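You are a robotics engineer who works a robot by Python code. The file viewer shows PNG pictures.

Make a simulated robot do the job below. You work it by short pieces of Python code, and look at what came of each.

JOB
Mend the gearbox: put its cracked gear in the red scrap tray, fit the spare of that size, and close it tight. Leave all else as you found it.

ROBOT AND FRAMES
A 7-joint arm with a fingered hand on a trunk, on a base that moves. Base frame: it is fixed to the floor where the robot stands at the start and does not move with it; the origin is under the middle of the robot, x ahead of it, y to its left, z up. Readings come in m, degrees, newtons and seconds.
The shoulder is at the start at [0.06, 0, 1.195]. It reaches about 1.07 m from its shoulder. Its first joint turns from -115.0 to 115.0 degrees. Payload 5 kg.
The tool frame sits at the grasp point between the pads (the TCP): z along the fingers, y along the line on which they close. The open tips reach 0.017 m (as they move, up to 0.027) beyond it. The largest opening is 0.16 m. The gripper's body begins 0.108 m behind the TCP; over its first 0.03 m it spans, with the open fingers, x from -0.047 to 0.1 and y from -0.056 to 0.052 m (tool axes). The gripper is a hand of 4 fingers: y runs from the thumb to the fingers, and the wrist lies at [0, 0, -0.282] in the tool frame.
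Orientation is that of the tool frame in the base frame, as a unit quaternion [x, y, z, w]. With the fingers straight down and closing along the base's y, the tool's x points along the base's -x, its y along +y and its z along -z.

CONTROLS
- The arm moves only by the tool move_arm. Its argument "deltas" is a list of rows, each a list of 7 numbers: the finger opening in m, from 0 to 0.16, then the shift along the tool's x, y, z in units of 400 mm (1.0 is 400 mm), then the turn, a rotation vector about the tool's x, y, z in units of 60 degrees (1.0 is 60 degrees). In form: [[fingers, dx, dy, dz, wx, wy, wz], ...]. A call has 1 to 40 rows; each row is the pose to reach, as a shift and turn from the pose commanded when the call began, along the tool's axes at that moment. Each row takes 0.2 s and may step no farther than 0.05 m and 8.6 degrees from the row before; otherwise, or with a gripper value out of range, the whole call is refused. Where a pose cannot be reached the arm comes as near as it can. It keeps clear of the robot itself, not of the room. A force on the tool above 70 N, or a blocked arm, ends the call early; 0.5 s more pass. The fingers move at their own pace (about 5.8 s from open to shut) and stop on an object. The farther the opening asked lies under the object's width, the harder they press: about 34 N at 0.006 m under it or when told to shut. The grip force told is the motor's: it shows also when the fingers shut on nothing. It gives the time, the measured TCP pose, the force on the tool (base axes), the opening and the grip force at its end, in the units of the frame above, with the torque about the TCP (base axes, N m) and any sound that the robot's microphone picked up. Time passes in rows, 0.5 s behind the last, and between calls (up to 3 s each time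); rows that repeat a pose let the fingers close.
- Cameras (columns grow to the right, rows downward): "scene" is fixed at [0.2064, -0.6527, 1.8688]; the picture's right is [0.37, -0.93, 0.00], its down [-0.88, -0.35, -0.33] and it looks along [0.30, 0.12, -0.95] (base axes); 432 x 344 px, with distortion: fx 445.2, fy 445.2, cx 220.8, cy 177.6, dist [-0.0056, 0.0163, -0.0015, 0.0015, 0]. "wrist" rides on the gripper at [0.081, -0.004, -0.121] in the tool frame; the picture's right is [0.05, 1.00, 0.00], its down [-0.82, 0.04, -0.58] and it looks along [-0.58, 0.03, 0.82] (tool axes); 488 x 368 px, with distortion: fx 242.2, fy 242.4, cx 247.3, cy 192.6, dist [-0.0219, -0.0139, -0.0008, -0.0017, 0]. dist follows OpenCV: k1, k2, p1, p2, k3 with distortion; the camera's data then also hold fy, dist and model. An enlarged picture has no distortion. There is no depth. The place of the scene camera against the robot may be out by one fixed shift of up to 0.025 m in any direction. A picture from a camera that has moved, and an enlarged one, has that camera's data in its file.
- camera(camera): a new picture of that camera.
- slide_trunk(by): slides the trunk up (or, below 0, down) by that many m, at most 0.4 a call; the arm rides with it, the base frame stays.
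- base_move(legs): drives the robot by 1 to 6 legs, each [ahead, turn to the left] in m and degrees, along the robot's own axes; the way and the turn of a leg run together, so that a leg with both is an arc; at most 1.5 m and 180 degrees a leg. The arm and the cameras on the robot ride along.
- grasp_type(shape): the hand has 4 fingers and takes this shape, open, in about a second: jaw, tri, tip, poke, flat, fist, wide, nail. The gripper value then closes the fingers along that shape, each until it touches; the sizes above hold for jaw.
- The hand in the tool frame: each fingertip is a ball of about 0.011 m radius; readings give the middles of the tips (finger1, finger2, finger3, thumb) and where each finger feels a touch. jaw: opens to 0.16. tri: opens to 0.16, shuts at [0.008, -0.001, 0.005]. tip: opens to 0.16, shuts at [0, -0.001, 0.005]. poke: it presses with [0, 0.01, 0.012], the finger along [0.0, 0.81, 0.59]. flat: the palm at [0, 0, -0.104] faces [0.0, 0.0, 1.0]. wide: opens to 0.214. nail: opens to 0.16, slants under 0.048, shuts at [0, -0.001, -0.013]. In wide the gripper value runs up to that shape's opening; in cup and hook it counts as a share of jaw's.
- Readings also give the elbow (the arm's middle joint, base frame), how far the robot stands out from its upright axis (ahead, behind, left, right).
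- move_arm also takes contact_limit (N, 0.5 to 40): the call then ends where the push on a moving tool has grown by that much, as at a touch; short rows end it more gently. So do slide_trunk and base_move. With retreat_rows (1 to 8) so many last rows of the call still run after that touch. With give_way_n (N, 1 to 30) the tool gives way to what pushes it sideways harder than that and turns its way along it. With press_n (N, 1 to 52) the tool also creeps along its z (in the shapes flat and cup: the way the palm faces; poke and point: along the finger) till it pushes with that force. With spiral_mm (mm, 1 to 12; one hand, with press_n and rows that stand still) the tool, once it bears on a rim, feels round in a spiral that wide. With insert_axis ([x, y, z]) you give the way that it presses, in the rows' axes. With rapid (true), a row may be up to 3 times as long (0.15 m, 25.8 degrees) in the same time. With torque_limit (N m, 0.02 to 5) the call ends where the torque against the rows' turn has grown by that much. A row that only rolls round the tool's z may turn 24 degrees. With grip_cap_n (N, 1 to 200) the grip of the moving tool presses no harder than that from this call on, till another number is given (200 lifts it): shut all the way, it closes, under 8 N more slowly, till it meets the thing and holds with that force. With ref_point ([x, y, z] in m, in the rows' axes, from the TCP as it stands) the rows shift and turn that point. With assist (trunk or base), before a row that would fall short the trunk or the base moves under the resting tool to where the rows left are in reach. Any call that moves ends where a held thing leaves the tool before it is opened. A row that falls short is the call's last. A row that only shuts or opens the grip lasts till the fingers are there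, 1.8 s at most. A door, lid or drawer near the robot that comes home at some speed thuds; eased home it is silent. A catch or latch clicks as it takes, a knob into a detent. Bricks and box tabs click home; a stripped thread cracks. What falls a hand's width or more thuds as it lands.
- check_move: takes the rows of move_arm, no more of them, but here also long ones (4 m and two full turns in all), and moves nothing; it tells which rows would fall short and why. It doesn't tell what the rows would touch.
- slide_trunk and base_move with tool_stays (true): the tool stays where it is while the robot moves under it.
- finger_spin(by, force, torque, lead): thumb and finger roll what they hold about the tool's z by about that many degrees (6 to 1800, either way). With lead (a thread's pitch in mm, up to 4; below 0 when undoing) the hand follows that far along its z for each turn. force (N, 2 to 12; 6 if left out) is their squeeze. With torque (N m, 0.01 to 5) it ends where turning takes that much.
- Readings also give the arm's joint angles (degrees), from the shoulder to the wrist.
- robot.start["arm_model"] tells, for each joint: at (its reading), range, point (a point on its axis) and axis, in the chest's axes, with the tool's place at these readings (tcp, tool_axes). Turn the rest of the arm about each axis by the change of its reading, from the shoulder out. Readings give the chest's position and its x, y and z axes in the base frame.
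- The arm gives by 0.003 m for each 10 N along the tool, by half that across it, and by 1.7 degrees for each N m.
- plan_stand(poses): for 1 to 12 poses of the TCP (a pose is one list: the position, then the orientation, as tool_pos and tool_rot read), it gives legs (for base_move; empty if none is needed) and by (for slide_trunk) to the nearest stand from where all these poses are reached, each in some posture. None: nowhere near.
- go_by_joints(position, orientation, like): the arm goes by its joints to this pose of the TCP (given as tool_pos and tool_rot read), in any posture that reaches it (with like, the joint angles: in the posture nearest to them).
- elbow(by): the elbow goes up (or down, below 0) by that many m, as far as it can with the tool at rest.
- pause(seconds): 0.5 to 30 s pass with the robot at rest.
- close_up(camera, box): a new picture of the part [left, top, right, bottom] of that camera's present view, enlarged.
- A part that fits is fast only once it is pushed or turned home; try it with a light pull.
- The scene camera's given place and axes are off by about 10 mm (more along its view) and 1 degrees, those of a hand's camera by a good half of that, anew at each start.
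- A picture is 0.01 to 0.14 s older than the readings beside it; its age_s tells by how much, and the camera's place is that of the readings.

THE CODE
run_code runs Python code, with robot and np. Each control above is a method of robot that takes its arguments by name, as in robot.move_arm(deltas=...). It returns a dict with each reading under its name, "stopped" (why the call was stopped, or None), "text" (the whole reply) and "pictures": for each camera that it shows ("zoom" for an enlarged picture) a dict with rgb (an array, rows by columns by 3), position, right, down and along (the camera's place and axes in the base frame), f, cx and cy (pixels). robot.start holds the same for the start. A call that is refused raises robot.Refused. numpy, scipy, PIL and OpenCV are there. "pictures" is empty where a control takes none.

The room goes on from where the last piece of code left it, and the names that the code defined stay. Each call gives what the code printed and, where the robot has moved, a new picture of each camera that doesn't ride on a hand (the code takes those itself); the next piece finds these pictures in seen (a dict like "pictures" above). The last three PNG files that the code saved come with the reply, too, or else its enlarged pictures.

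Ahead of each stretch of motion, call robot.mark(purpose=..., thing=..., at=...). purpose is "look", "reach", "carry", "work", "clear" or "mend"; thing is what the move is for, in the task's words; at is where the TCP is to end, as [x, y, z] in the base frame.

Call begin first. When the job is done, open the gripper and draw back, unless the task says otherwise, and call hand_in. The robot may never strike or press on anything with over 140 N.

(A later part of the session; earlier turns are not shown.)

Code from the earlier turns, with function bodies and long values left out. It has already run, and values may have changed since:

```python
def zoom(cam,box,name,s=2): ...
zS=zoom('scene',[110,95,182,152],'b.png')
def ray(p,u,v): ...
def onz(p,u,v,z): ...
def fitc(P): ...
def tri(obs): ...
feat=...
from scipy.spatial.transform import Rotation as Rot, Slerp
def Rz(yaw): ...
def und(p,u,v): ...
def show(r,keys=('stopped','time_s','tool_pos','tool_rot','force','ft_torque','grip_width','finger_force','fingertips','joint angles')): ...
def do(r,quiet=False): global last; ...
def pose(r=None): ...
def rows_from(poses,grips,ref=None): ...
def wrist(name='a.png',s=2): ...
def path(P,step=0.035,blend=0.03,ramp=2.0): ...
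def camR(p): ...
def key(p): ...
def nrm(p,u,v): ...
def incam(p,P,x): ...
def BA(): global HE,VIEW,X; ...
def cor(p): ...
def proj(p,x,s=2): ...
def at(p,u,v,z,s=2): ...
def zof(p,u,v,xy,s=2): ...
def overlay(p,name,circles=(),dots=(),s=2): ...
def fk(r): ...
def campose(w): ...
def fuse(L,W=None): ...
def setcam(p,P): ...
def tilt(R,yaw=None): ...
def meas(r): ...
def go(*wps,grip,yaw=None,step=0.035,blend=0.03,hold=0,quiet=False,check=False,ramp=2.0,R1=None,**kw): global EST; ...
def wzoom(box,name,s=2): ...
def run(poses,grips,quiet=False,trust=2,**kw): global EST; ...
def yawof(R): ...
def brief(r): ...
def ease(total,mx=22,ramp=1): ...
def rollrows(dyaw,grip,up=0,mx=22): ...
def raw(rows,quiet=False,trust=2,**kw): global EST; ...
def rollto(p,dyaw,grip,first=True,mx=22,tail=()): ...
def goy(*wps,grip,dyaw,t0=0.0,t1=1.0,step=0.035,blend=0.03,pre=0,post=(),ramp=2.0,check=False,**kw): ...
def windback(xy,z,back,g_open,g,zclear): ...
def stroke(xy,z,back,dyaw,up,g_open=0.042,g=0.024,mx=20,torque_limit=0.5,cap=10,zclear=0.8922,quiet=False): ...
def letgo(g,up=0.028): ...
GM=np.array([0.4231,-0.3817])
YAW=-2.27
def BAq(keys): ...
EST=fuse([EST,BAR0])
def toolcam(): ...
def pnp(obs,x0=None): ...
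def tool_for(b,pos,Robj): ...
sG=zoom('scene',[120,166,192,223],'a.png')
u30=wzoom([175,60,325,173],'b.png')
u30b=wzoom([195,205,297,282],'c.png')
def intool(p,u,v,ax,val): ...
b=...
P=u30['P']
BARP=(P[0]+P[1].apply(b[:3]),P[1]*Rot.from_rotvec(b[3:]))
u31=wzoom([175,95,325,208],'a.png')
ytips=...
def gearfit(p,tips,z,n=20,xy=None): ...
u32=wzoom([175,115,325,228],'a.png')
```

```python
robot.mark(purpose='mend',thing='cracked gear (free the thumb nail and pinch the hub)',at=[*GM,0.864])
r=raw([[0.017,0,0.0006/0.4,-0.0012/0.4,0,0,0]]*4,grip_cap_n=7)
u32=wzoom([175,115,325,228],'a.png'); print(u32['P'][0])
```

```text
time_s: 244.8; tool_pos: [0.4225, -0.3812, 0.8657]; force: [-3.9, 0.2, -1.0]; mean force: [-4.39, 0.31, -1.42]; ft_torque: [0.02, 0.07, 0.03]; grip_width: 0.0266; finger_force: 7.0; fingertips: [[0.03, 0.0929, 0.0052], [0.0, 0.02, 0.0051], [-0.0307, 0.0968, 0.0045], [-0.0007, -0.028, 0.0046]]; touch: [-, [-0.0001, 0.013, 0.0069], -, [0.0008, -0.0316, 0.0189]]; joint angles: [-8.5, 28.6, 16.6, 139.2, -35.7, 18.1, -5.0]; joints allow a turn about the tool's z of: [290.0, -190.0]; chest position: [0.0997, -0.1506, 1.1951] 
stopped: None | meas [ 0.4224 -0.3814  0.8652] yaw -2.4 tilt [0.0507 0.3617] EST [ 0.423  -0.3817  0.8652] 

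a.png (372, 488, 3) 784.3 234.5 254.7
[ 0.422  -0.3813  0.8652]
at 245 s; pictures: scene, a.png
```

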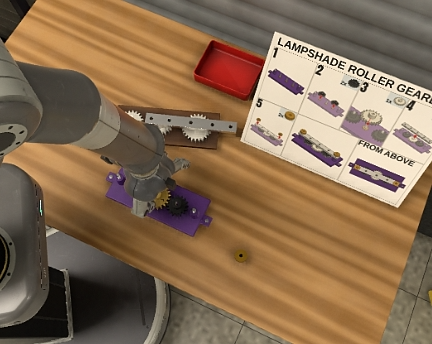

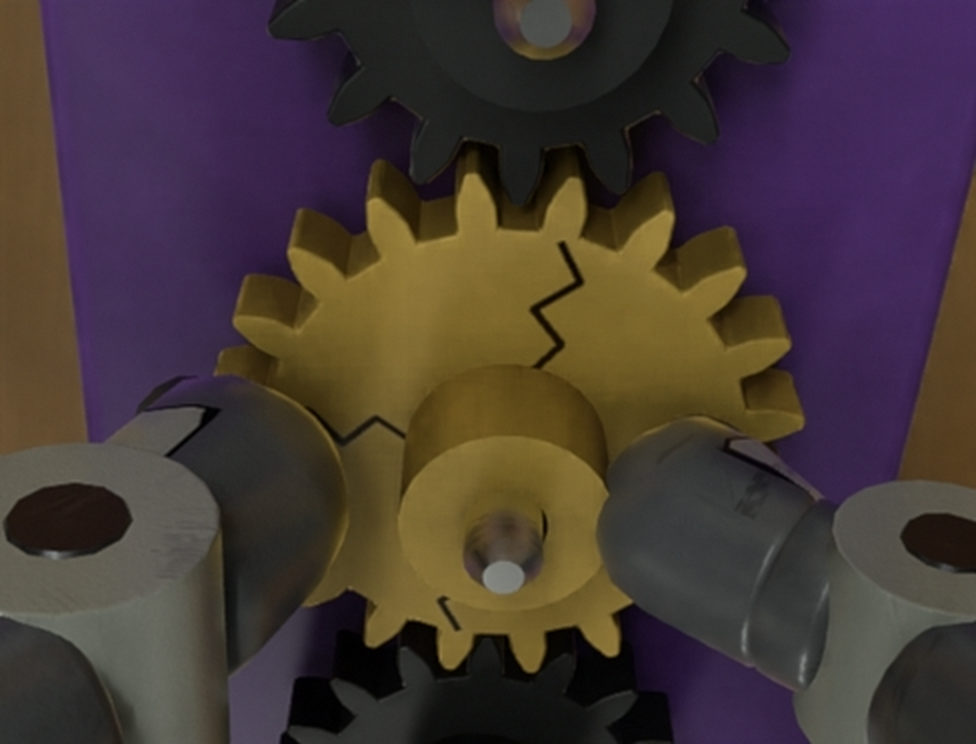

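```python
R=Rz(YAW); q=np.array([0.4232,-0.3818])
r=run([(EST[0],EST[1]),([*q,0.8665],R),([*q,0.8665],R),([*q,0.8665],R),([*q,0.8665],R),([*q,0.8665],R),([*q,0.8645],R),([*q,0.8645],R)],[0.033,0.033,0.033,0.027,0.027,0.027,0.027,0.027])
u32=wzoom([175,115,325,228],'a.png'); print(u32['P'][0])
```

```text
time_s: 248.1; tool_pos: [0.4253, -0.3815, 0.8646]; force: [0.2, -1.1, 2.0]; ft_torque: [0.02, 0.03, -0.01]; grip_width: 0.0264; finger_force: 0.0; fingertips: [[0.0306, 0.1249, -0.0151], [0.0003, 0.0234, 0.0052], [-0.0303, 0.1253, -0.0155], [0.0004, -0.0258, 0.0038]]; touch: [-, [-0.0016, 0.0226, 0.0191], -, [-0.0006, -0.0289, 0.0188]]; joint angles: [-7.9, 28.8, 17.0, 139.0, -35.4, 17.8, -5.4]; joints allow a turn about the tool's z of: [290.0, -190.0]; chest position: [0.0999, -0.1505, 1.1952] 
stopped: None | meas [ 0.4251 -0.3819  0.8645] yaw -2.4 tilt [ 0.1926 -0.0545] EST [ 0.4238 -0.3818  0.8645] 

a.png (372, 488, 3) 784.3 234.5 254.7
[ 0.4248 -0.3821  0.8642]
at 248 s; pictures: scene, a.png
```

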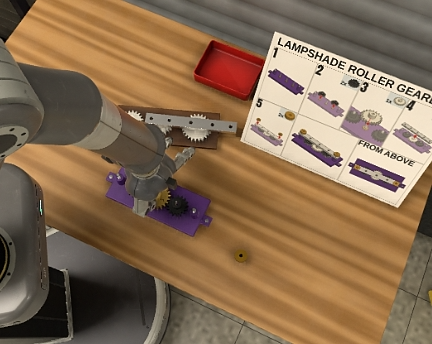

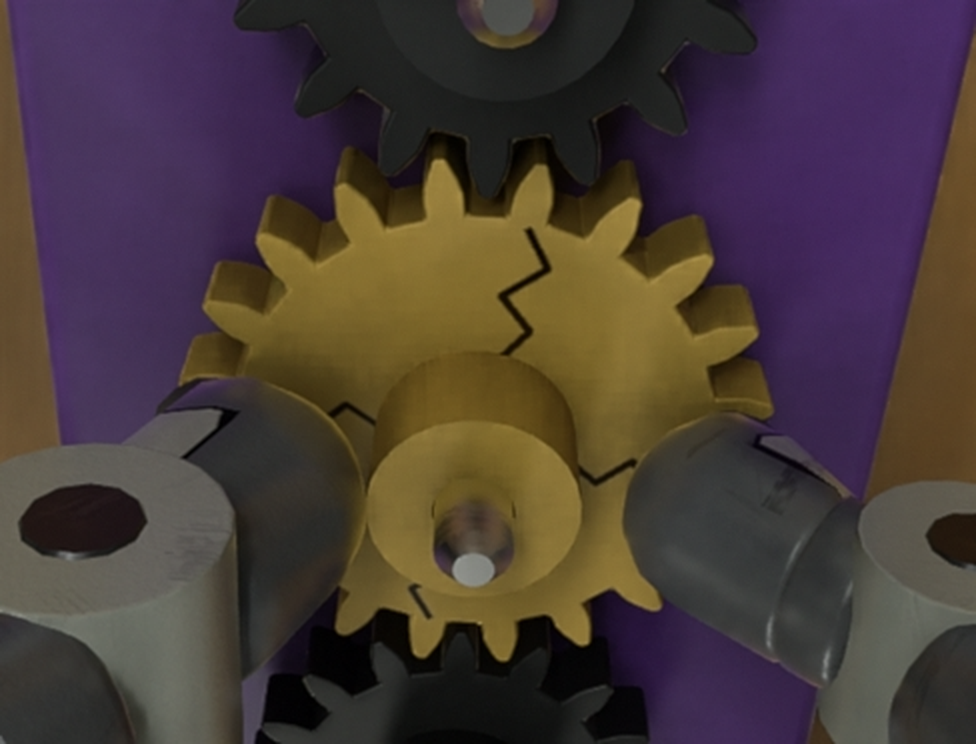

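```python
o=intool(u32,473,569,2,-0.005); print(o)
EST=fuse([EST,u32['P']],[1,3])
r=raw([[0.017,o[0]/0.4,o[1]*0.9/0.4,-0.0002/0.4,0,0,0]]*4,grip_cap_n=7)
u33=wzoom([175,115,325,228],'a.png'); print(u33['P'][0])
```

```text
[ 0.0005 -0.0021 -0.005 ]
time_s: 249.4; tool_pos: [0.4232, -0.3821, 0.8639]; force: [-0.6, -0.6, 0.9]; mean force: [0.02, -0.01, 0.24]; ft_torque: [0.01, 0.0, -0.02]; grip_width: 0.0192; finger_force: 7.6; fingertips: [[0.0296, 0.1066, 0.0003], [0.0001, 0.018, 0.0058], [-0.0295, 0.1043, 0.0004], [-0.0001, -0.0213, 0.0036]]; touch: [-, [-0.0006, 0.0098, 0.0053], -, [0.0014, -0.0115, 0.0041]]; joint angles: [-7.8, 28.6, 16.9, 139.3, -35.4, 17.6, -5.5]; joints allow a turn about the tool's z of: [290.0, -190.0]; chest position: [0.0999, -0.1506, 1.1951] 
stopped: None | meas [ 0.4231 -0.3823  0.8643] yaw -2.4 tilt [ 0.1732 -0.0636] EST [ 0.4229 -0.3817  0.8644] 

a.png (372, 488, 3) 784.3 234.5 254.7
[ 0.4227 -0.3825  0.8641]
at 249 s; pictures: scene, a.png
```

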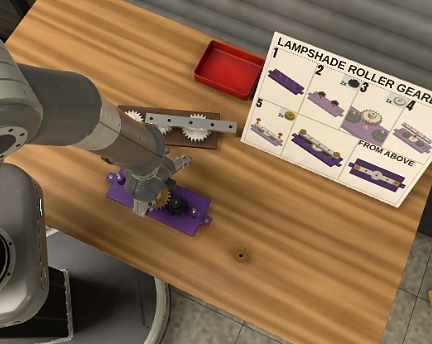

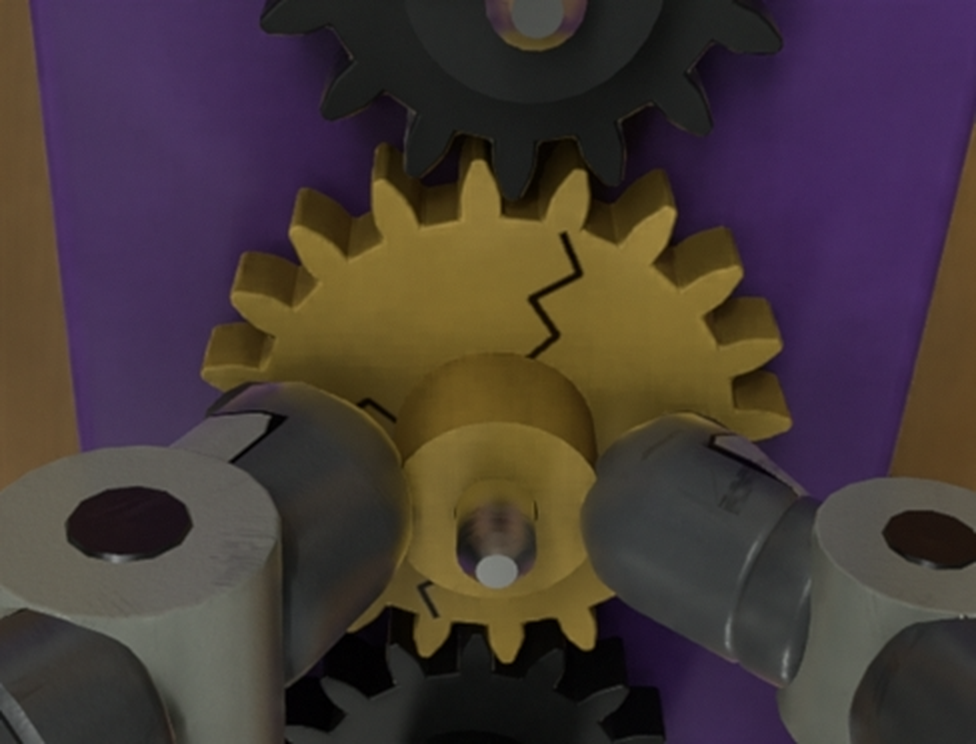

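```python
GEAR0=u33['P']; TRAY=np.array([0.813,-0.402])
robot.mark(purpose='carry',thing='cracked gear to the red scrap tray',at=[*TRAY,0.853])
p=EST[0]
r=goy([p[0],p[1],0.912],grip=0.017,dyaw=0,step=0.005,contact_limit=4)
u34=wzoom([175,115,325,228],'a.png'); print(u34['P'][0]); w34=wrist('b.png')
```

```text
time_s: 252.3; tool_pos: [0.4233, -0.3805, 0.913]; force: [0.6, 0.3, -0.8]; ft_torque: [0.02, -0.03, 0.0]; grip_width: 0.0193; finger_force: 7.1; fingertips: [[0.0298, 0.0996, 0.0029], [0.0001, 0.018, 0.0058], [-0.0295, 0.0937, 0.0033], [-0.0001, -0.0213, 0.0036]]; touch: [-, [-0.0003, 0.0095, 0.0058], -, [0.0008, -0.0108, 0.0054]]; joint angles: [0.1, 21.0, 25.6, 140.2, -29.9, 25.9, -14.6]; joints allow a turn about the tool's z of: [310.0, -190.0]; chest position: [0.0998, -0.1506, 1.1951] 
stopped: None | meas [ 0.4224 -0.3805  0.9126] yaw -2.4 tilt [ 0.1812 -0.0568] EST [ 0.4227 -0.3813  0.9122] 

a.png (372, 488, 3) 784.3 234.5 254.7
[ 0.4224 -0.3808  0.9127]
at 252 s; pictures: scene, a.png, b.png
```

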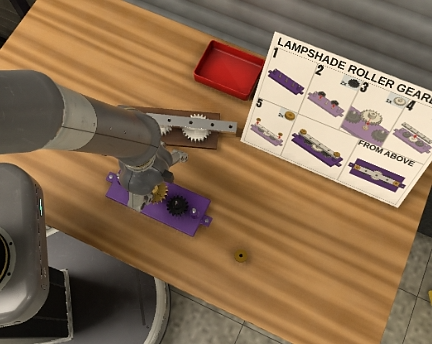

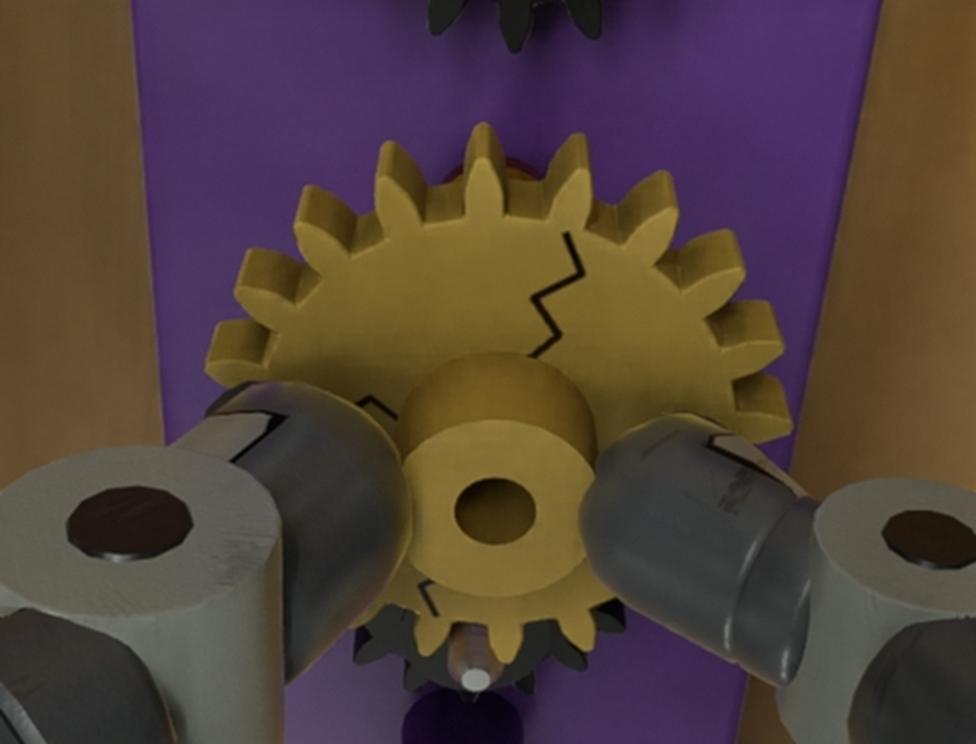

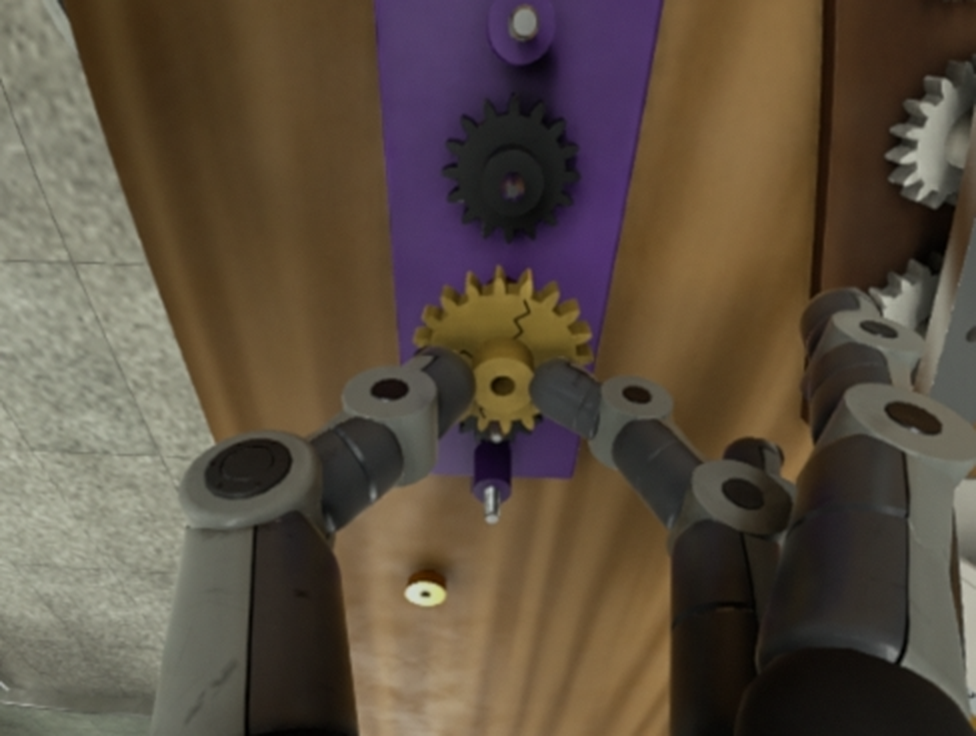

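```python
args=([0.62,-0.385,0.92],[*TRAY,0.915],[*TRAY,0.895]); kw=dict(grip=0.017,dyaw=88-yawof(EST[1]),t0=0.0,t1=0.8,step=0.03,blend=0.02)
print(goy(*args,[*TRAY,0.85],check=True,**kw))
r=goy(*args,**kw)
w35=wrist('a.png'); s35=zoom('scene',[165,0,305,111],'b.png'); sE=zoom('scene',[120,166,192,223],'c.png')
```

```text
(18, 'every row is in reach\nfingertips at the last pose, as now bent (base frame): [[0.786, -0.3, 0.848], [0.813, -0.382, 0.846], [0.846, -0.307, 0.847], [0.812, -0.422, 0.848]]')
time_s: 255.9; tool_pos: [0.8126, -0.4, 0.8954]; force: [0.4, 0.8, -1.1]; ft_torque: [-0.01, -0.02, -0.01]; grip_width: 0.0193; finger_force: 6.9; fingertips: [[0.0298, 0.0996, 0.0029], [0.0001, 0.018, 0.0058], [-0.0295, 0.0937, 0.0033], [-0.0001, -0.0213, 0.0036]]; touch: [-, [-0.001, 0.0099, 0.0061], -, [0.0009, -0.0106, 0.0047]]; joint angles: [-22.1, 64.5, 35.4, 63.4, -56.9, 72.9, -106.6]; joints allow a turn about the tool's z of: [340.0, -70.0]; chest position: [0.1002, -0.1505, 1.1951] 
stopped: None | meas [ 0.8123 -0.3999  0.8957] yaw 88.2 tilt [-0.3585 -0.3422] EST [ 0.8128 -0.4013  0.8952] 

b.png (343, 432, 3) 1374.2 172.3 548.0
c.png (343, 432, 3) 2664.9 604.3 69.9
at 256 s; pictures: scene, a.png, b.png, c.png
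```

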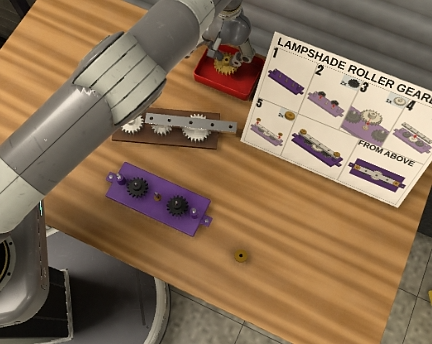

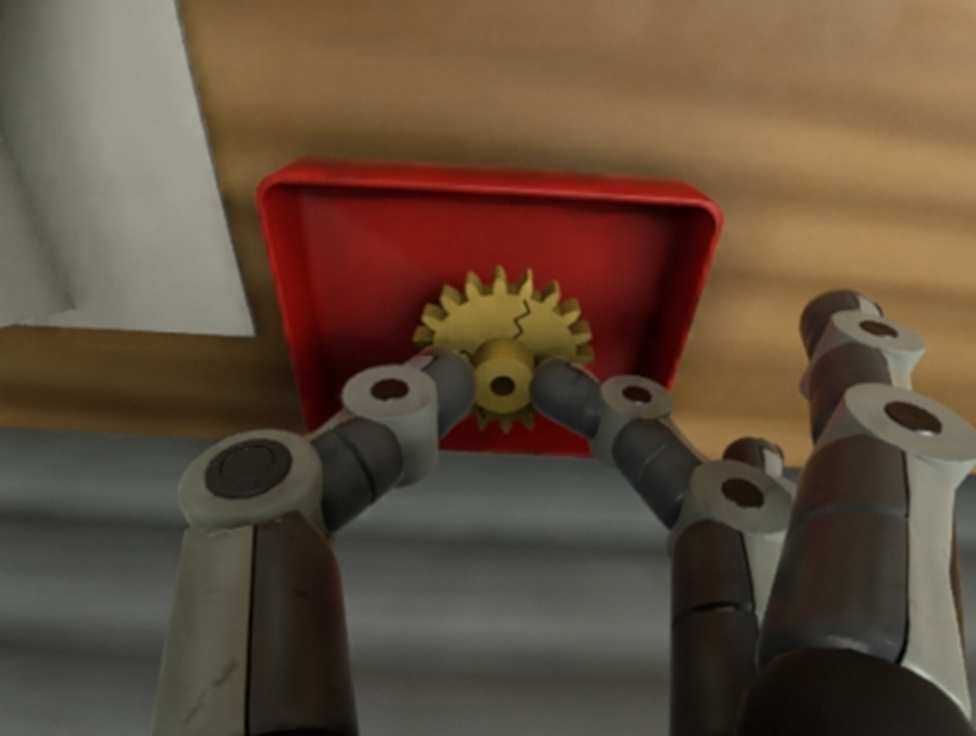

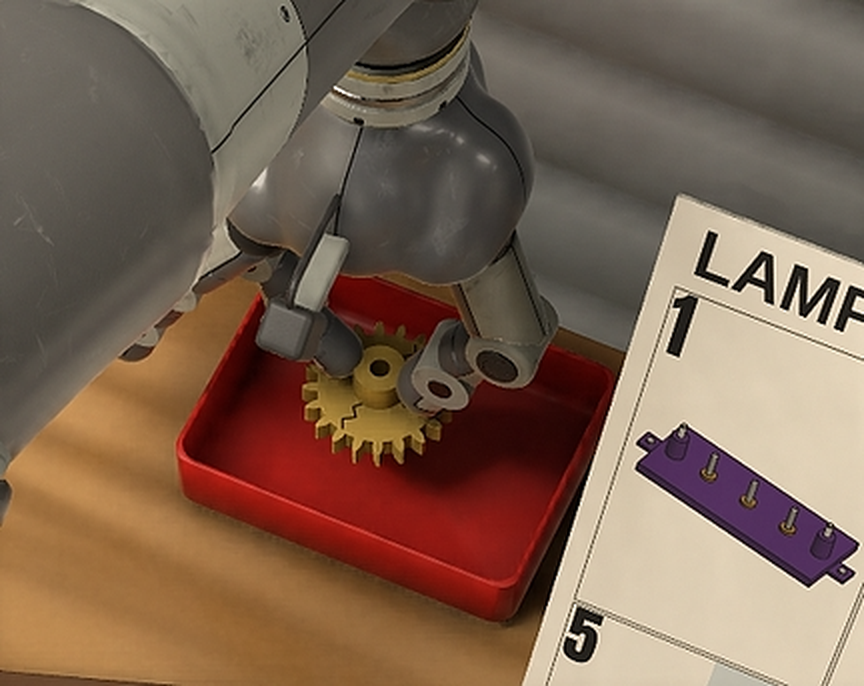

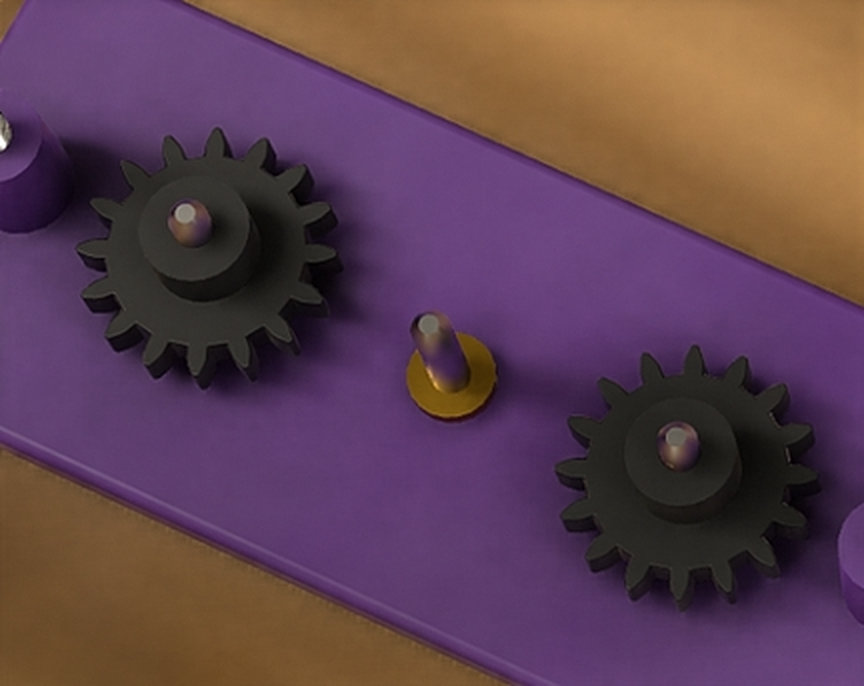

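```python
for uv in ((722,222),(672,385),(258,200),(305,430),(500,188),(520,452)): print(uv,intool(w35,*uv,2,0.8955-0.855))
r=goy([*TRAY,0.860],grip=0.017,dyaw=0,step=0.012)
r=goy([*TRAY,0.846],grip=0.017,dyaw=0,step=0.002,ramp=0,contact_limit=2.5)
u36=wzoom([175,115,325,228],'a.png'); w36=wrist('b.png')
```

```text
(722, 222) [0.0473 0.0725 0.0405]
(672, 385) [-0.0205  0.0728  0.0405]
(258, 200) [ 0.0466 -0.0835  0.0405]
(305, 430) [-0.0535 -0.0854  0.0405]
(500, 188) [ 0.0541 -0.0036  0.0405]
(520, 452) [-0.0617  0.0121  0.0405]
time_s: 257.5; tool_pos: [0.8128, -0.4016, 0.8595]; force: [-0.1, -0.4, 0.7]; ft_torque: [0.03, 0.01, 0.01]; grip_width: 0.0193; finger_force: 6.8; fingertips: [[0.0298, 0.0996, 0.0029], [0.0001, 0.018, 0.0058], [-0.0295, 0.0937, 0.0033], [-0.0001, -0.0213, 0.0036]]; touch: [-, [-0.0013, 0.01, 0.0059], -, [0.0006, -0.0112, 0.005]]; joint angles: [-22.5, 68.1, 34.7, 61.7, -56.8, 70.7, -106.3]; joints allow a turn about the tool's z of: [330.0, -70.0]; chest position: [0.1001, -0.1505, 1.1951] 
stopped: None | meas [ 0.8129 -0.4017  0.8598] yaw 88.2 tilt [ 0.129  -0.1486] EST [ 0.813  -0.4019  0.8599] 

time_s: 259.2; tool_pos: [0.8148, -0.4011, 0.853]; force: [-0.1, -0.5, 0.1]; ft_torque: [-0.01, 0.07, -0.03]; grip_width: 0.0196; finger_force: 7.3; fingertips: [[0.0296, 0.0982, 0.0033], [0.0, 0.0186, 0.0055], [-0.0301, 0.0942, 0.005], [-0.0001, -0.0213, 0.0036]]; touch: [-, [-0.001, 0.0098, 0.0048], -, [0.0017, -0.0119, 0.005]]; joint angles: [-22.7, 68.8, 34.4, 61.4, -56.8, 70.1, -106.0]; joints allow a turn about the tool's z of: [330.0, -70.0]; chest position: [0.1, -0.1505, 1.1951]; stopped in row 6: the force on the tool changed by as much as was asked; the commanded pose now lies on the row's line, as far along as the tool got 
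stopped: stopped in row 6: the force on the tool changed by as much as was asked; the commanded pose now lies on the row's line, as far along as the tool got | meas [ 0.814  -0.4017  0.8527] yaw 88.1 tilt [ 0.0826 -0.2078] EST [ 0.814  -0.4017  0.8527] 

a.png (372, 488, 3) 784.3 234.5 254.7
at 259 s; pictures: scene, a.png, b.png
```

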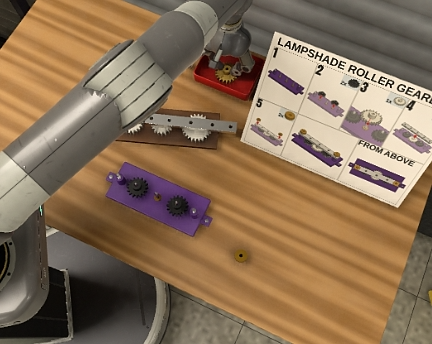

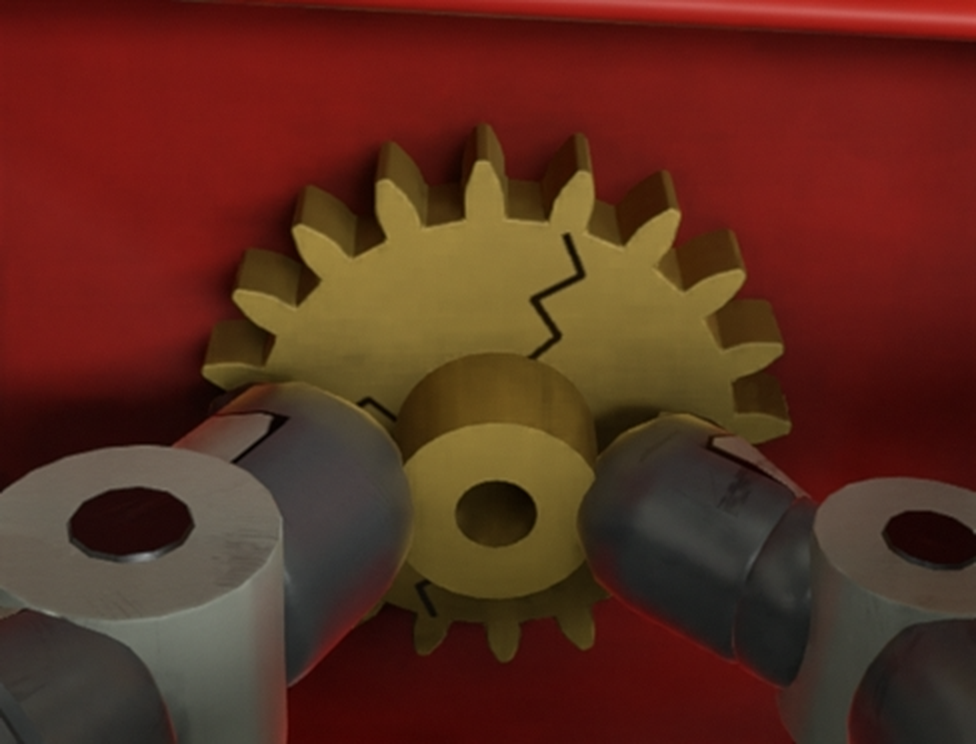

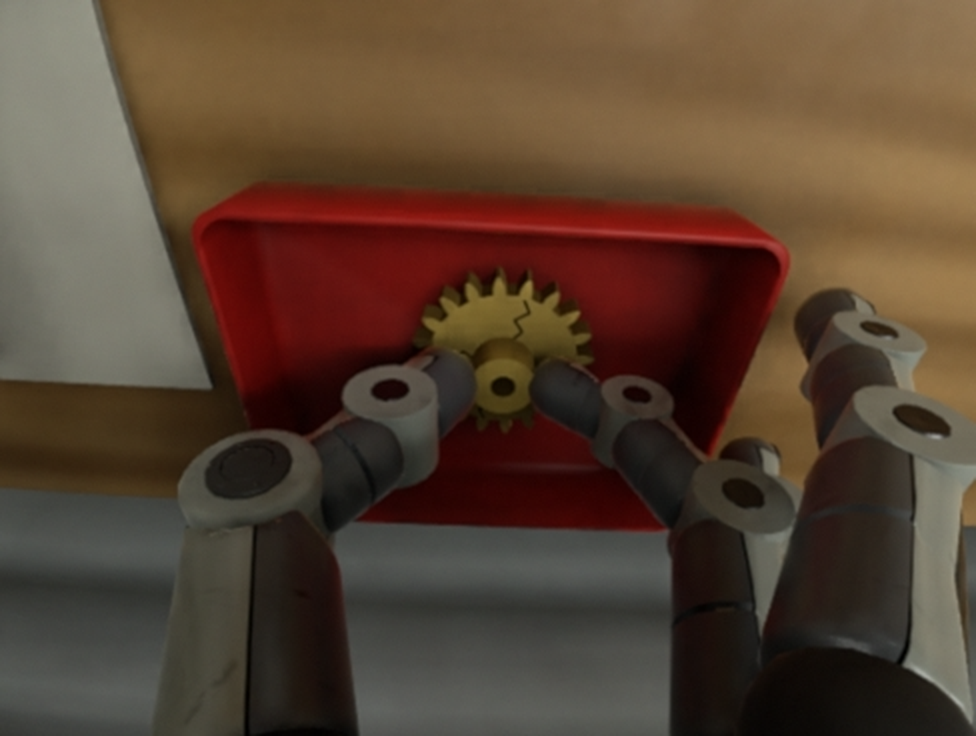

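```python
stips=[(230,187), (275,184),(320,195),(358,218),(386,250),(400,289),(399,330),(385,370),(357,405),(321,432),(276,448),(229,451),(184,441),(146,419),(118,387),(103,347),(103,306),(118,265),(146,229),(185,202)]
print('spare',gearfit(zS,stips,0.8395))
bl=[(218,128),(266,138),(307,166),(332,206),(337,252),(323,298),(291,337),(247,363),(197,373),(148,364),(107,336),(82,296),(76,248),(90,202),(122,162),(166,136)]
br=[(696,346),(746,358),(786,386),(811,428),(817,477),(804,524),(772,564),(728,591),(678,600),(628,589),(587,560),(561,517),(555,468),(569,419),(601,379),(645,353)]
print('black L',gearfit(sE,bl,0.8453,16),'black R',gearfit(sE,br,0.8453,16))
robot.mark(purpose='clear',thing='cracked gear',at=[*TRAY,0.895])
r=raw([[0.029,0,0,-0.0005/0.4,0,0,0]]*2+[[0.029,0,0,-d/0.4,0,0,0] for d in (0.002,0.010,0.026,0.042)],quiet=True)
SP=X['sp20'][:2].copy()
robot.mark(purpose='reach',thing='spare gear of the same size (20 teeth)',at=[*SP,0.858])
r=goy([0.80,-0.39,0.915],[*SP,0.915],[*SP,0.885],grip=0.029,dyaw=7.8-yawof(EST[1]),t0=0.05,t1=0.9,step=0.03,blend=0.02)
u37=wzoom([175,95,325,208],'a.png'); print(u37['P'][0],proj(u37,X['sp20'])); zoom('scene',[180,25,280,105],'b.png');
```

```text
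spare (array([ 0.5793, -0.2331,  0.0318]), np.float64(-0.6274446668378303))
black L (array([ 0.4255, -0.3273,  0.0262]), np.float64(-0.8217390570996971)) black R (array([ 0.4204, -0.436 ,  0.0262]), np.float64(-1.9949534041476642))
time_s: 265.0; tool_pos: [0.5771, -0.2345, 0.8836]; force: [0.8, -0.2, -0.4]; ft_torque: [0.03, 0.04, 0.0]; grip_width: 0.029; finger_force: 0.0; fingertips: [[0.0301, 0.125, -0.0152], [0.0, 0.0249, 0.0061], [-0.0296, 0.1223, -0.0116], [0.0, -0.0267, 0.0043]]; joint angles: [-30.9, 34.5, 24.1, 122.1, -37.6, 33.7, 4.2]; joints allow a turn about the tool's z of: [260.0, -190.0]; chest position: [0.1001, -0.1506, 1.1951] 
stopped: None | meas [ 0.5772 -0.2344  0.8838] yaw 7.9 tilt [-0.2049  0.1655] EST [ 0.5783 -0.2337  0.8846] 

a.png (372, 488, 3) 783.3 234.5 320.0
[ 0.5773 -0.2343  0.8839] [507.8217 514.0877]
b.png (343, 432, 3) 1910.3 176.8 654.1
at 265 s; pictures: scene, a.png, b.png
```

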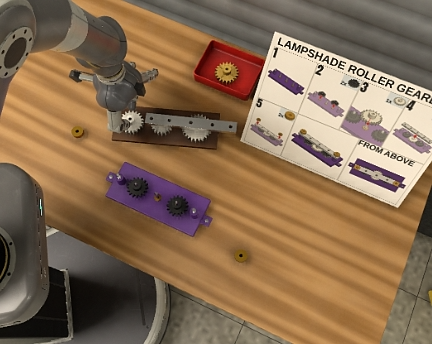

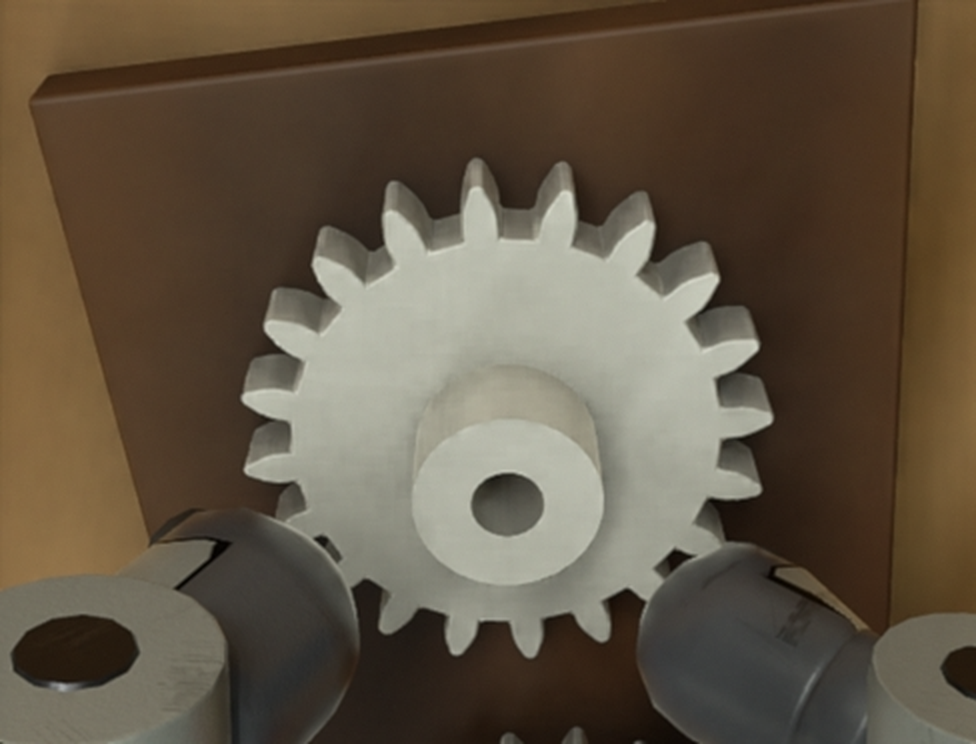

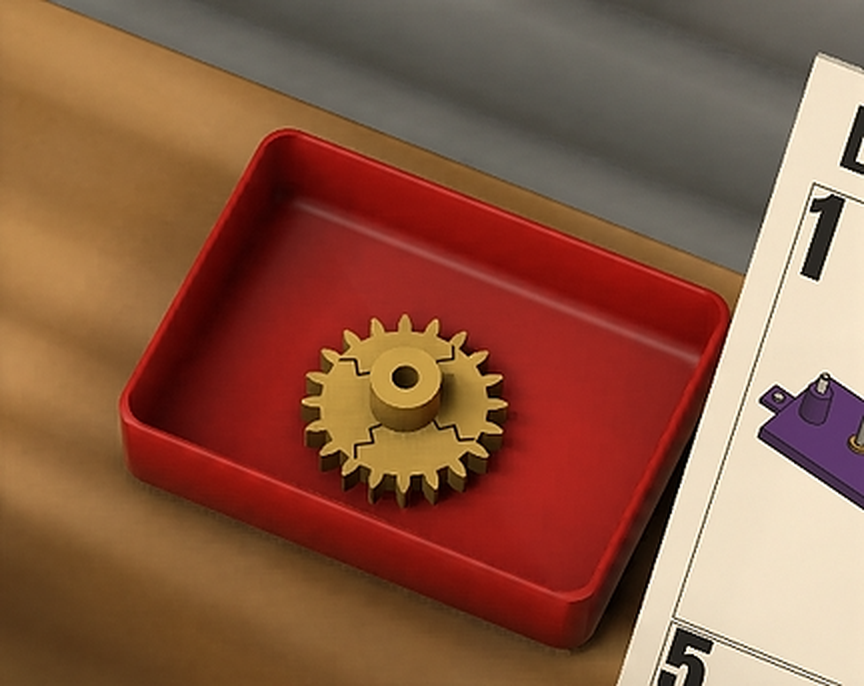

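```python
feat['sp20'].append((u37,507.5/2,504/2)); BAq(['sp20','axM']); SP=X['sp20'][:2].copy()
V=VIEW[key(u37)]; print(V[:3],np.degrees(V[3:]))
o=intool(u37,507.5,504,2,0.8842-X['sp20'][2]); print(o)
EST=(X['sp20']-u37['P'][1].apply(o),fuse([EST,u37['P']])[1]); print(EST[0])
r=goy([*SP,0.863],grip=0.029,dyaw=7.8-yawof(EST[1]),step=0.008)
u38=wzoom([175,115,325,228],'a.png'); print(u38['P'][0])
```

```text
cost 45.62059615911387 111 HE [-0.0024 -0.0071 -0.0099] [-0.0931 -0.1394 -0.0503] [0.0004 0.0004 0.0008] radii [-0.0002 -0.0003]
sp20 [ 0.5788 -0.2331  0.8539] [0.0005 0.0005 0.0008]
axM [ 0.4231 -0.3817  0.8694] [0.0003 0.0003 0.0007]
[ 0.0001 -0.0003  0.0002] [-0.1076 -0.032   0.0043]
[0.0019 0.0018 0.0303]
[ 0.5774 -0.235   0.8842]
time_s: 266.3; tool_pos: [0.5795, -0.2315, 0.8644]; force: [0.7, -0.6, -0.3]; ft_torque: [-0.02, -0.01, 0.0]; grip_width: 0.029; finger_force: 0.1; fingertips: [[0.0301, 0.125, -0.0152], [0.0, 0.0249, 0.0061], [-0.0296, 0.1223, -0.0116], [0.0, -0.0267, 0.0043]]; joint angles: [-32.9, 37.1, 22.1, 121.5, -38.6, 31.2, 6.6]; joints allow a turn about the tool's z of: [260.0, -200.0]; chest position: [0.1, -0.1506, 1.195] 
stopped: None | meas [ 0.5793 -0.2318  0.8641] yaw 7.9 tilt [-0.197   0.1589] EST [ 0.579  -0.2327  0.8634] 

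a.png (372, 488, 3) 784.3 234.5 254.7
[ 0.5791 -0.2322  0.8639]
at 266 s; pictures: scene, a.png
```

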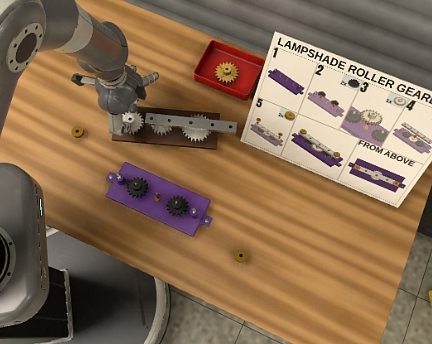

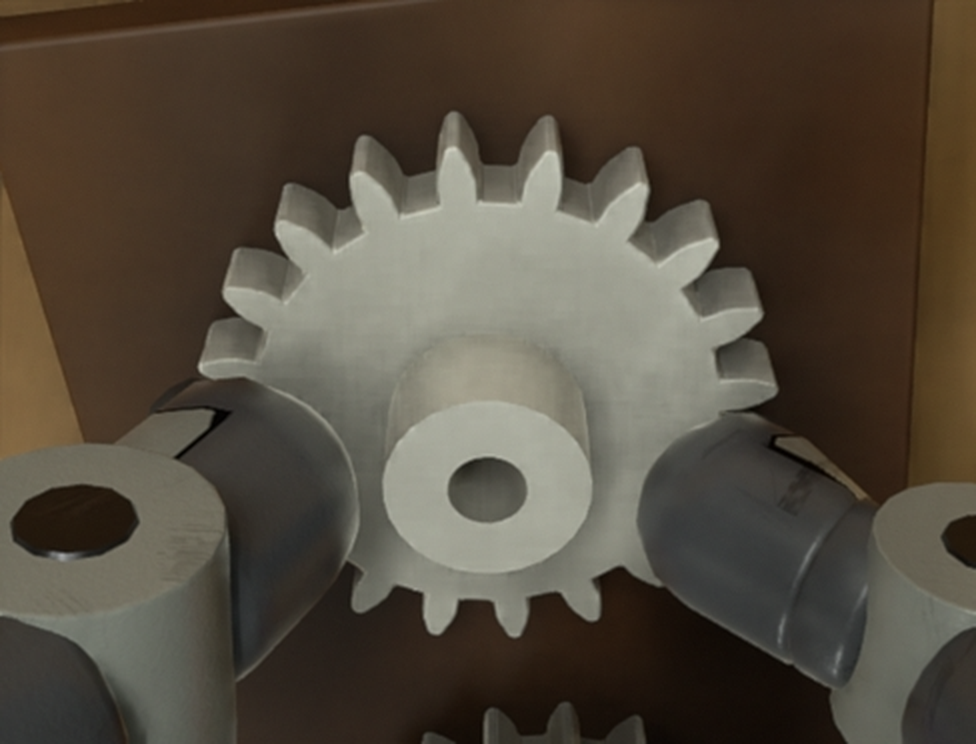

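```python
o=intool(u38,487.5,489.5,2,0.010); print(o)
rows=[[0.024,o[0]/0.4,(o[1]-0.0002)/0.4,d/0.4,0,0,0] for d in (0.0008,0.0016,0.0024,0.0034,0.0044,0.0052,0.0058)]
r=raw(rows,contact_limit=2.5)
u39=wzoom([175,115,325,228],'a.png'); print(u39['P'][0])
```

```text
[-0.0004 -0.0005  0.01  ]
time_s: 268.5; tool_pos: [0.58, -0.2312, 0.8592]; force: [-0.5, -1.0, 0.5]; ft_torque: [0.02, 0.04, -0.01]; grip_width: 0.0236; finger_force: 0.0; fingertips: [[0.0301, 0.125, -0.0152], [0.0003, 0.0223, 0.0065], [-0.0301, 0.1197, -0.01], [0.0, -0.0255, 0.0039]]; touch: [-, -, -, [0.0003, -0.0276, 0.0185]]; joint angles: [-33.4, 37.7, 21.6, 121.5, -38.9, 30.5, 7.3]; joints allow a turn about the tool's z of: [260.0, -200.0]; chest position: [0.1, -0.1505, 1.195]; stopped in row 7: the force on the tool changed by as much as was asked; the commanded pose now lies on the row's line, as far along as the tool got 
stopped: stopped in row 7: the force on the tool changed by as much as was asked; the commanded pose now lies on the row's line, as far along as the tool got | meas [ 0.5792 -0.2312  0.8589] yaw 7.9 tilt [-0.2068  0.1743] EST [ 0.5792 -0.2312  0.8589] 

a.png (372, 488, 3) 784.3 234.5 254.7
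[ 0.5792 -0.2312  0.859 ]
at 268 s; pictures: scene, a.png
```

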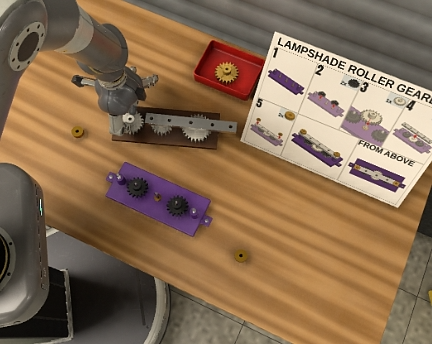

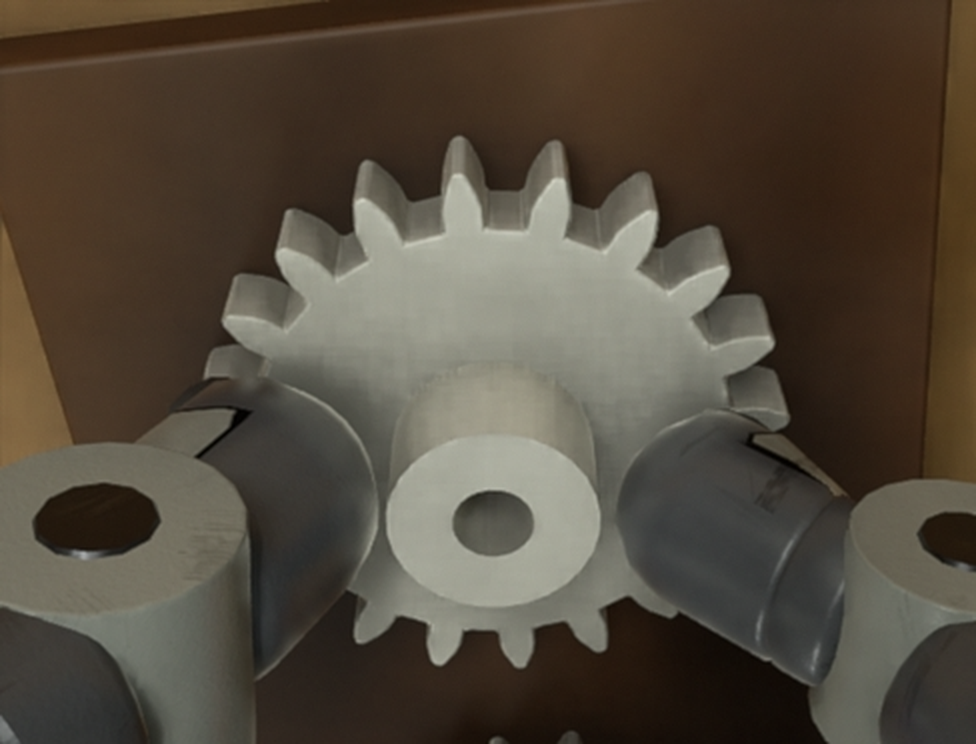

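```python
o=intool(u39,493,523,2,0.0047); print(o,intool(u34,495.5,511,2,0.0047))
r=raw([[0.024,o[0]/0.4,0,0,0,0,0]]+[[0.017,o[0]/0.4,0,0,0,0,0]]*4,grip_cap_n=8)
u40=wzoom([175,115,325,228],'a.png')
if 0.0175<r['grip_width']<0.023:
    robot.mark(purpose='carry',thing='spare gear onto the middle axle',at=[*GM,0.864])
    p=EST[0]; r=goy(p+[0,0.002,0.015],p+[-0.006,0.004,0.05],grip=0.017,dyaw=0,step=0.012,blend=0.01)
    u41=wzoom([175,115,325,228],'b.png')
```

```text
[-0.0009  0.      0.0047] [0.0006 0.0002 0.0047]
time_s: 270.4; tool_pos: [0.5795, -0.2323, 0.8578]; force: [0.7, -0.7, -0.5]; mean force: [-0.02, 0.04, 0.13]; ft_torque: [0.02, 0.01, -0.01]; grip_width: 0.0194; finger_force: 8.2; fingertips: [[0.0303, 0.1006, 0.0023], [-0.0001, 0.0178, 0.005], [-0.0297, 0.0973, 0.0032], [-0.0007, -0.022, 0.0038]]; touch: [-, [-0.0009, 0.0083, 0.006], -, [0.0007, -0.0122, 0.005]]; joint angles: [-33.3, 37.7, 21.6, 121.4, -38.9, 30.5, 7.2]; joints allow a turn about the tool's z of: [260.0, -200.0]; chest position: [0.1001, -0.1505, 1.195] 
stopped: None | meas [ 0.5795 -0.2323  0.8584] yaw 7.9 tilt [-0.2101  0.1282] EST [ 0.5794 -0.2322  0.8587] 

a.png (372, 488, 3) 784.3 234.5 254.7
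time_s: 272.1; tool_pos: [0.5722, -0.2294, 0.9096]; force: [-0.6, 0.1, -0.3]; ft_torque: [-0.02, 0.0, -0.01]; grip_width: 0.0193; finger_force: 7.4; fingertips: [[0.0291, 0.0947, 0.0055], [-0.0001, 0.0178, 0.005], [-0.0296, 0.0941, 0.004], [-0.0007, -0.022, 0.0038]]; touch: [-, [-0.0005, 0.0103, 0.0057], -, [0.0007, -0.0123, 0.0046]]; joint angles: [-29.0, 30.9, 26.7, 123.1, -35.3, 36.5, 1.3]; joints allow a turn about the tool's z of: [250.0, -190.0]; chest position: [0.1, -0.1504, 1.195] 
stopped: None | meas [ 0.5728 -0.2291  0.9099] yaw 7.9 tilt [0.1425 0.1199] EST [ 0.5732 -0.2285  0.9091] 

b.png (372, 488, 3) 784.3 234.5 254.7
at 272 s; pictures: scene, a.png, b.png
```

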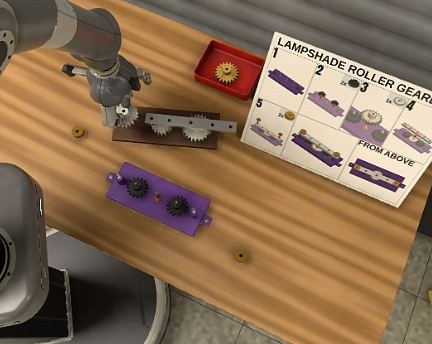

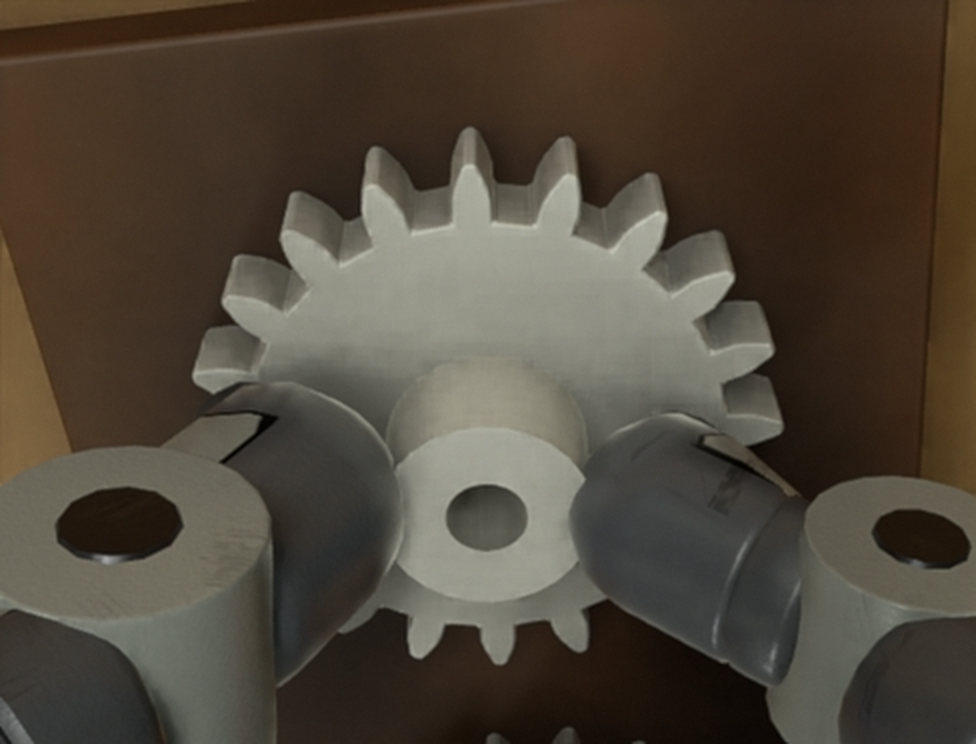

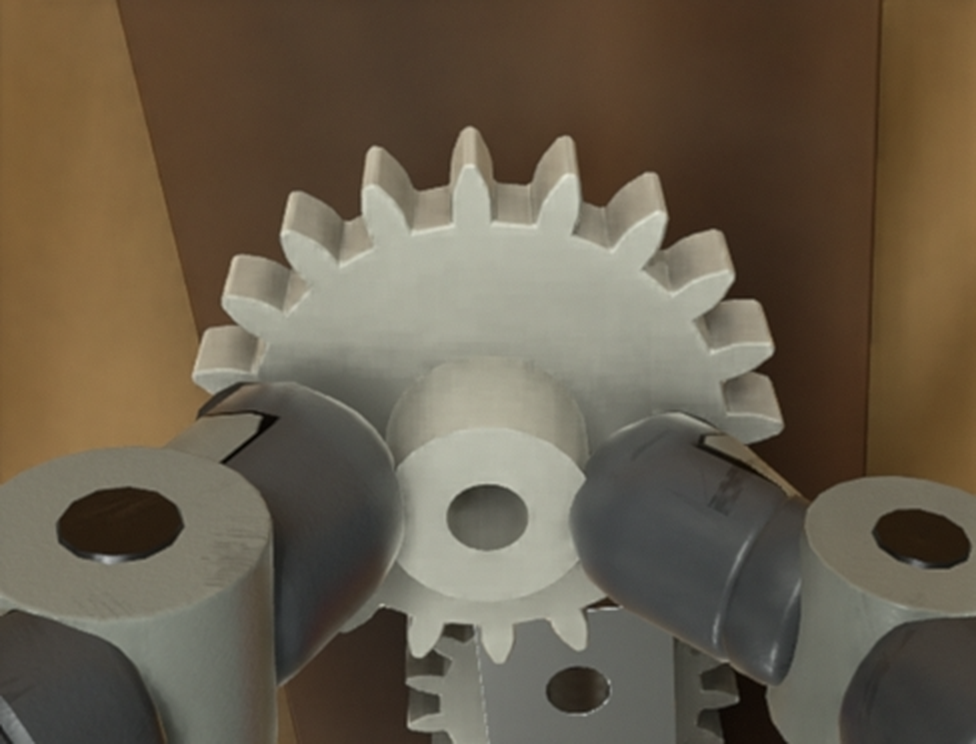

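```python
def gearpnp(p,tips,idx,hub):
    obs=[(p,u,v,[0.0323*np.cos(np.radians(18*(i-4))),0.0323*np.sin(np.radians(18*(i-4))),0]) for (u,v),i in zip(tips,idx)]+[(p,*hub,[0,0,-0.0145])]*3
    return pnp(obs,np.array([0,0,0.019,0,0,0]))
idx=list(range(10))+[13,14,15]
gy=gearpnp(u33,[(201,374),(231,297),(293,229),(379,180),(480,161),(582,170),(674,210),(743,272),(781,346),(791,424),(588,651),(508,662),(424,656)],idx,(496,512))
gs=gearpnp(u41,[(192,376),(222,300),(283,233),(368,187),(470,165),(573,175),(665,215),(735,276),(775,348),(784,425),(581,652),(500,663),(415,657)],idx,(487.5,517))
Rg=GEAR0[1]*Rot.from_rotvec(gy[3:]); pg=GEAR0[0]+GEAR0[1].apply(gy[:3]); print('old gear',pg,yawof(Rg),tilt(Rg,yawof(Rg)))
gs2=gs.copy(); gs2[3:5]=0
AX=X['axM'][:2].copy()
pt,Rt=tool_for(gs2,[*AX,pg[2]],Rz(6.05)); print(pt,yawof(Rt))
r=go([*pt[:2],0.922],[*pt[:2],0.905],grip=0.017,R1=Rt,step=0.025,blend=0.01)
u42=wzoom([175,85,325,198],'a.png'); u42b=wzoom([175,5,325,118],'b.png'); print(u42['P'][0]); u42c=wzoom([175,165,325,278],'c.png')
```

```text
in tool: pos mm [-0.4839  0.2506 20.0086] rot deg [ 0.1922 -0.3051 -6.0221] rms 1.325210694468229
in tool: pos mm [-0.5434 -0.6562 19.4563] rot deg [ 0.2524  0.564  -6.0454] rms 1.40627052545111
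old gear [ 0.423  -0.3829  0.8441] 3.646346564796769 [-0.1454  0.1133  0.0001]
[ 0.4238 -0.3812  0.8636] 0.004643441519261518
time_s: 274.9; tool_pos: [0.4241, -0.3819, 0.9028]; force: [0.2, -0.4, 0.0]; ft_torque: [0.02, 0.0, 0.0]; grip_width: 0.0193; finger_force: 7.5; fingertips: [[0.0291, 0.0947, 0.0055], [-0.0001, 0.0178, 0.005], [-0.0296, 0.0941, 0.004], [-0.0007, -0.022, 0.0038]]; touch: [-, [-0.001, 0.0099, 0.0056], -, [0.0009, -0.0126, 0.0055]]; joint angles: [-2.9, 22.4, 22.8, 140.0, -30.8, 24.3, -15.1]; joints allow a turn about the tool's z of: [310.0, -180.0]; chest position: [0.1, -0.1506, 1.1951] 
stopped: None | meas [ 0.4234 -0.3812  0.9028] yaw 0.1 tilt [-0.1146  0.1359] EST [ 0.4236 -0.3812  0.9043] 

a.png (372, 488, 3) 782.3 234.5 352.3
b.png (372, 488, 3) 769.8 233.9 609.7
[ 0.4232 -0.3813  0.9025]
c.png (372, 488, 3) 783.3 234.5 91.6
at 275 s; pictures: scene, a.png, b.png, c.png
```

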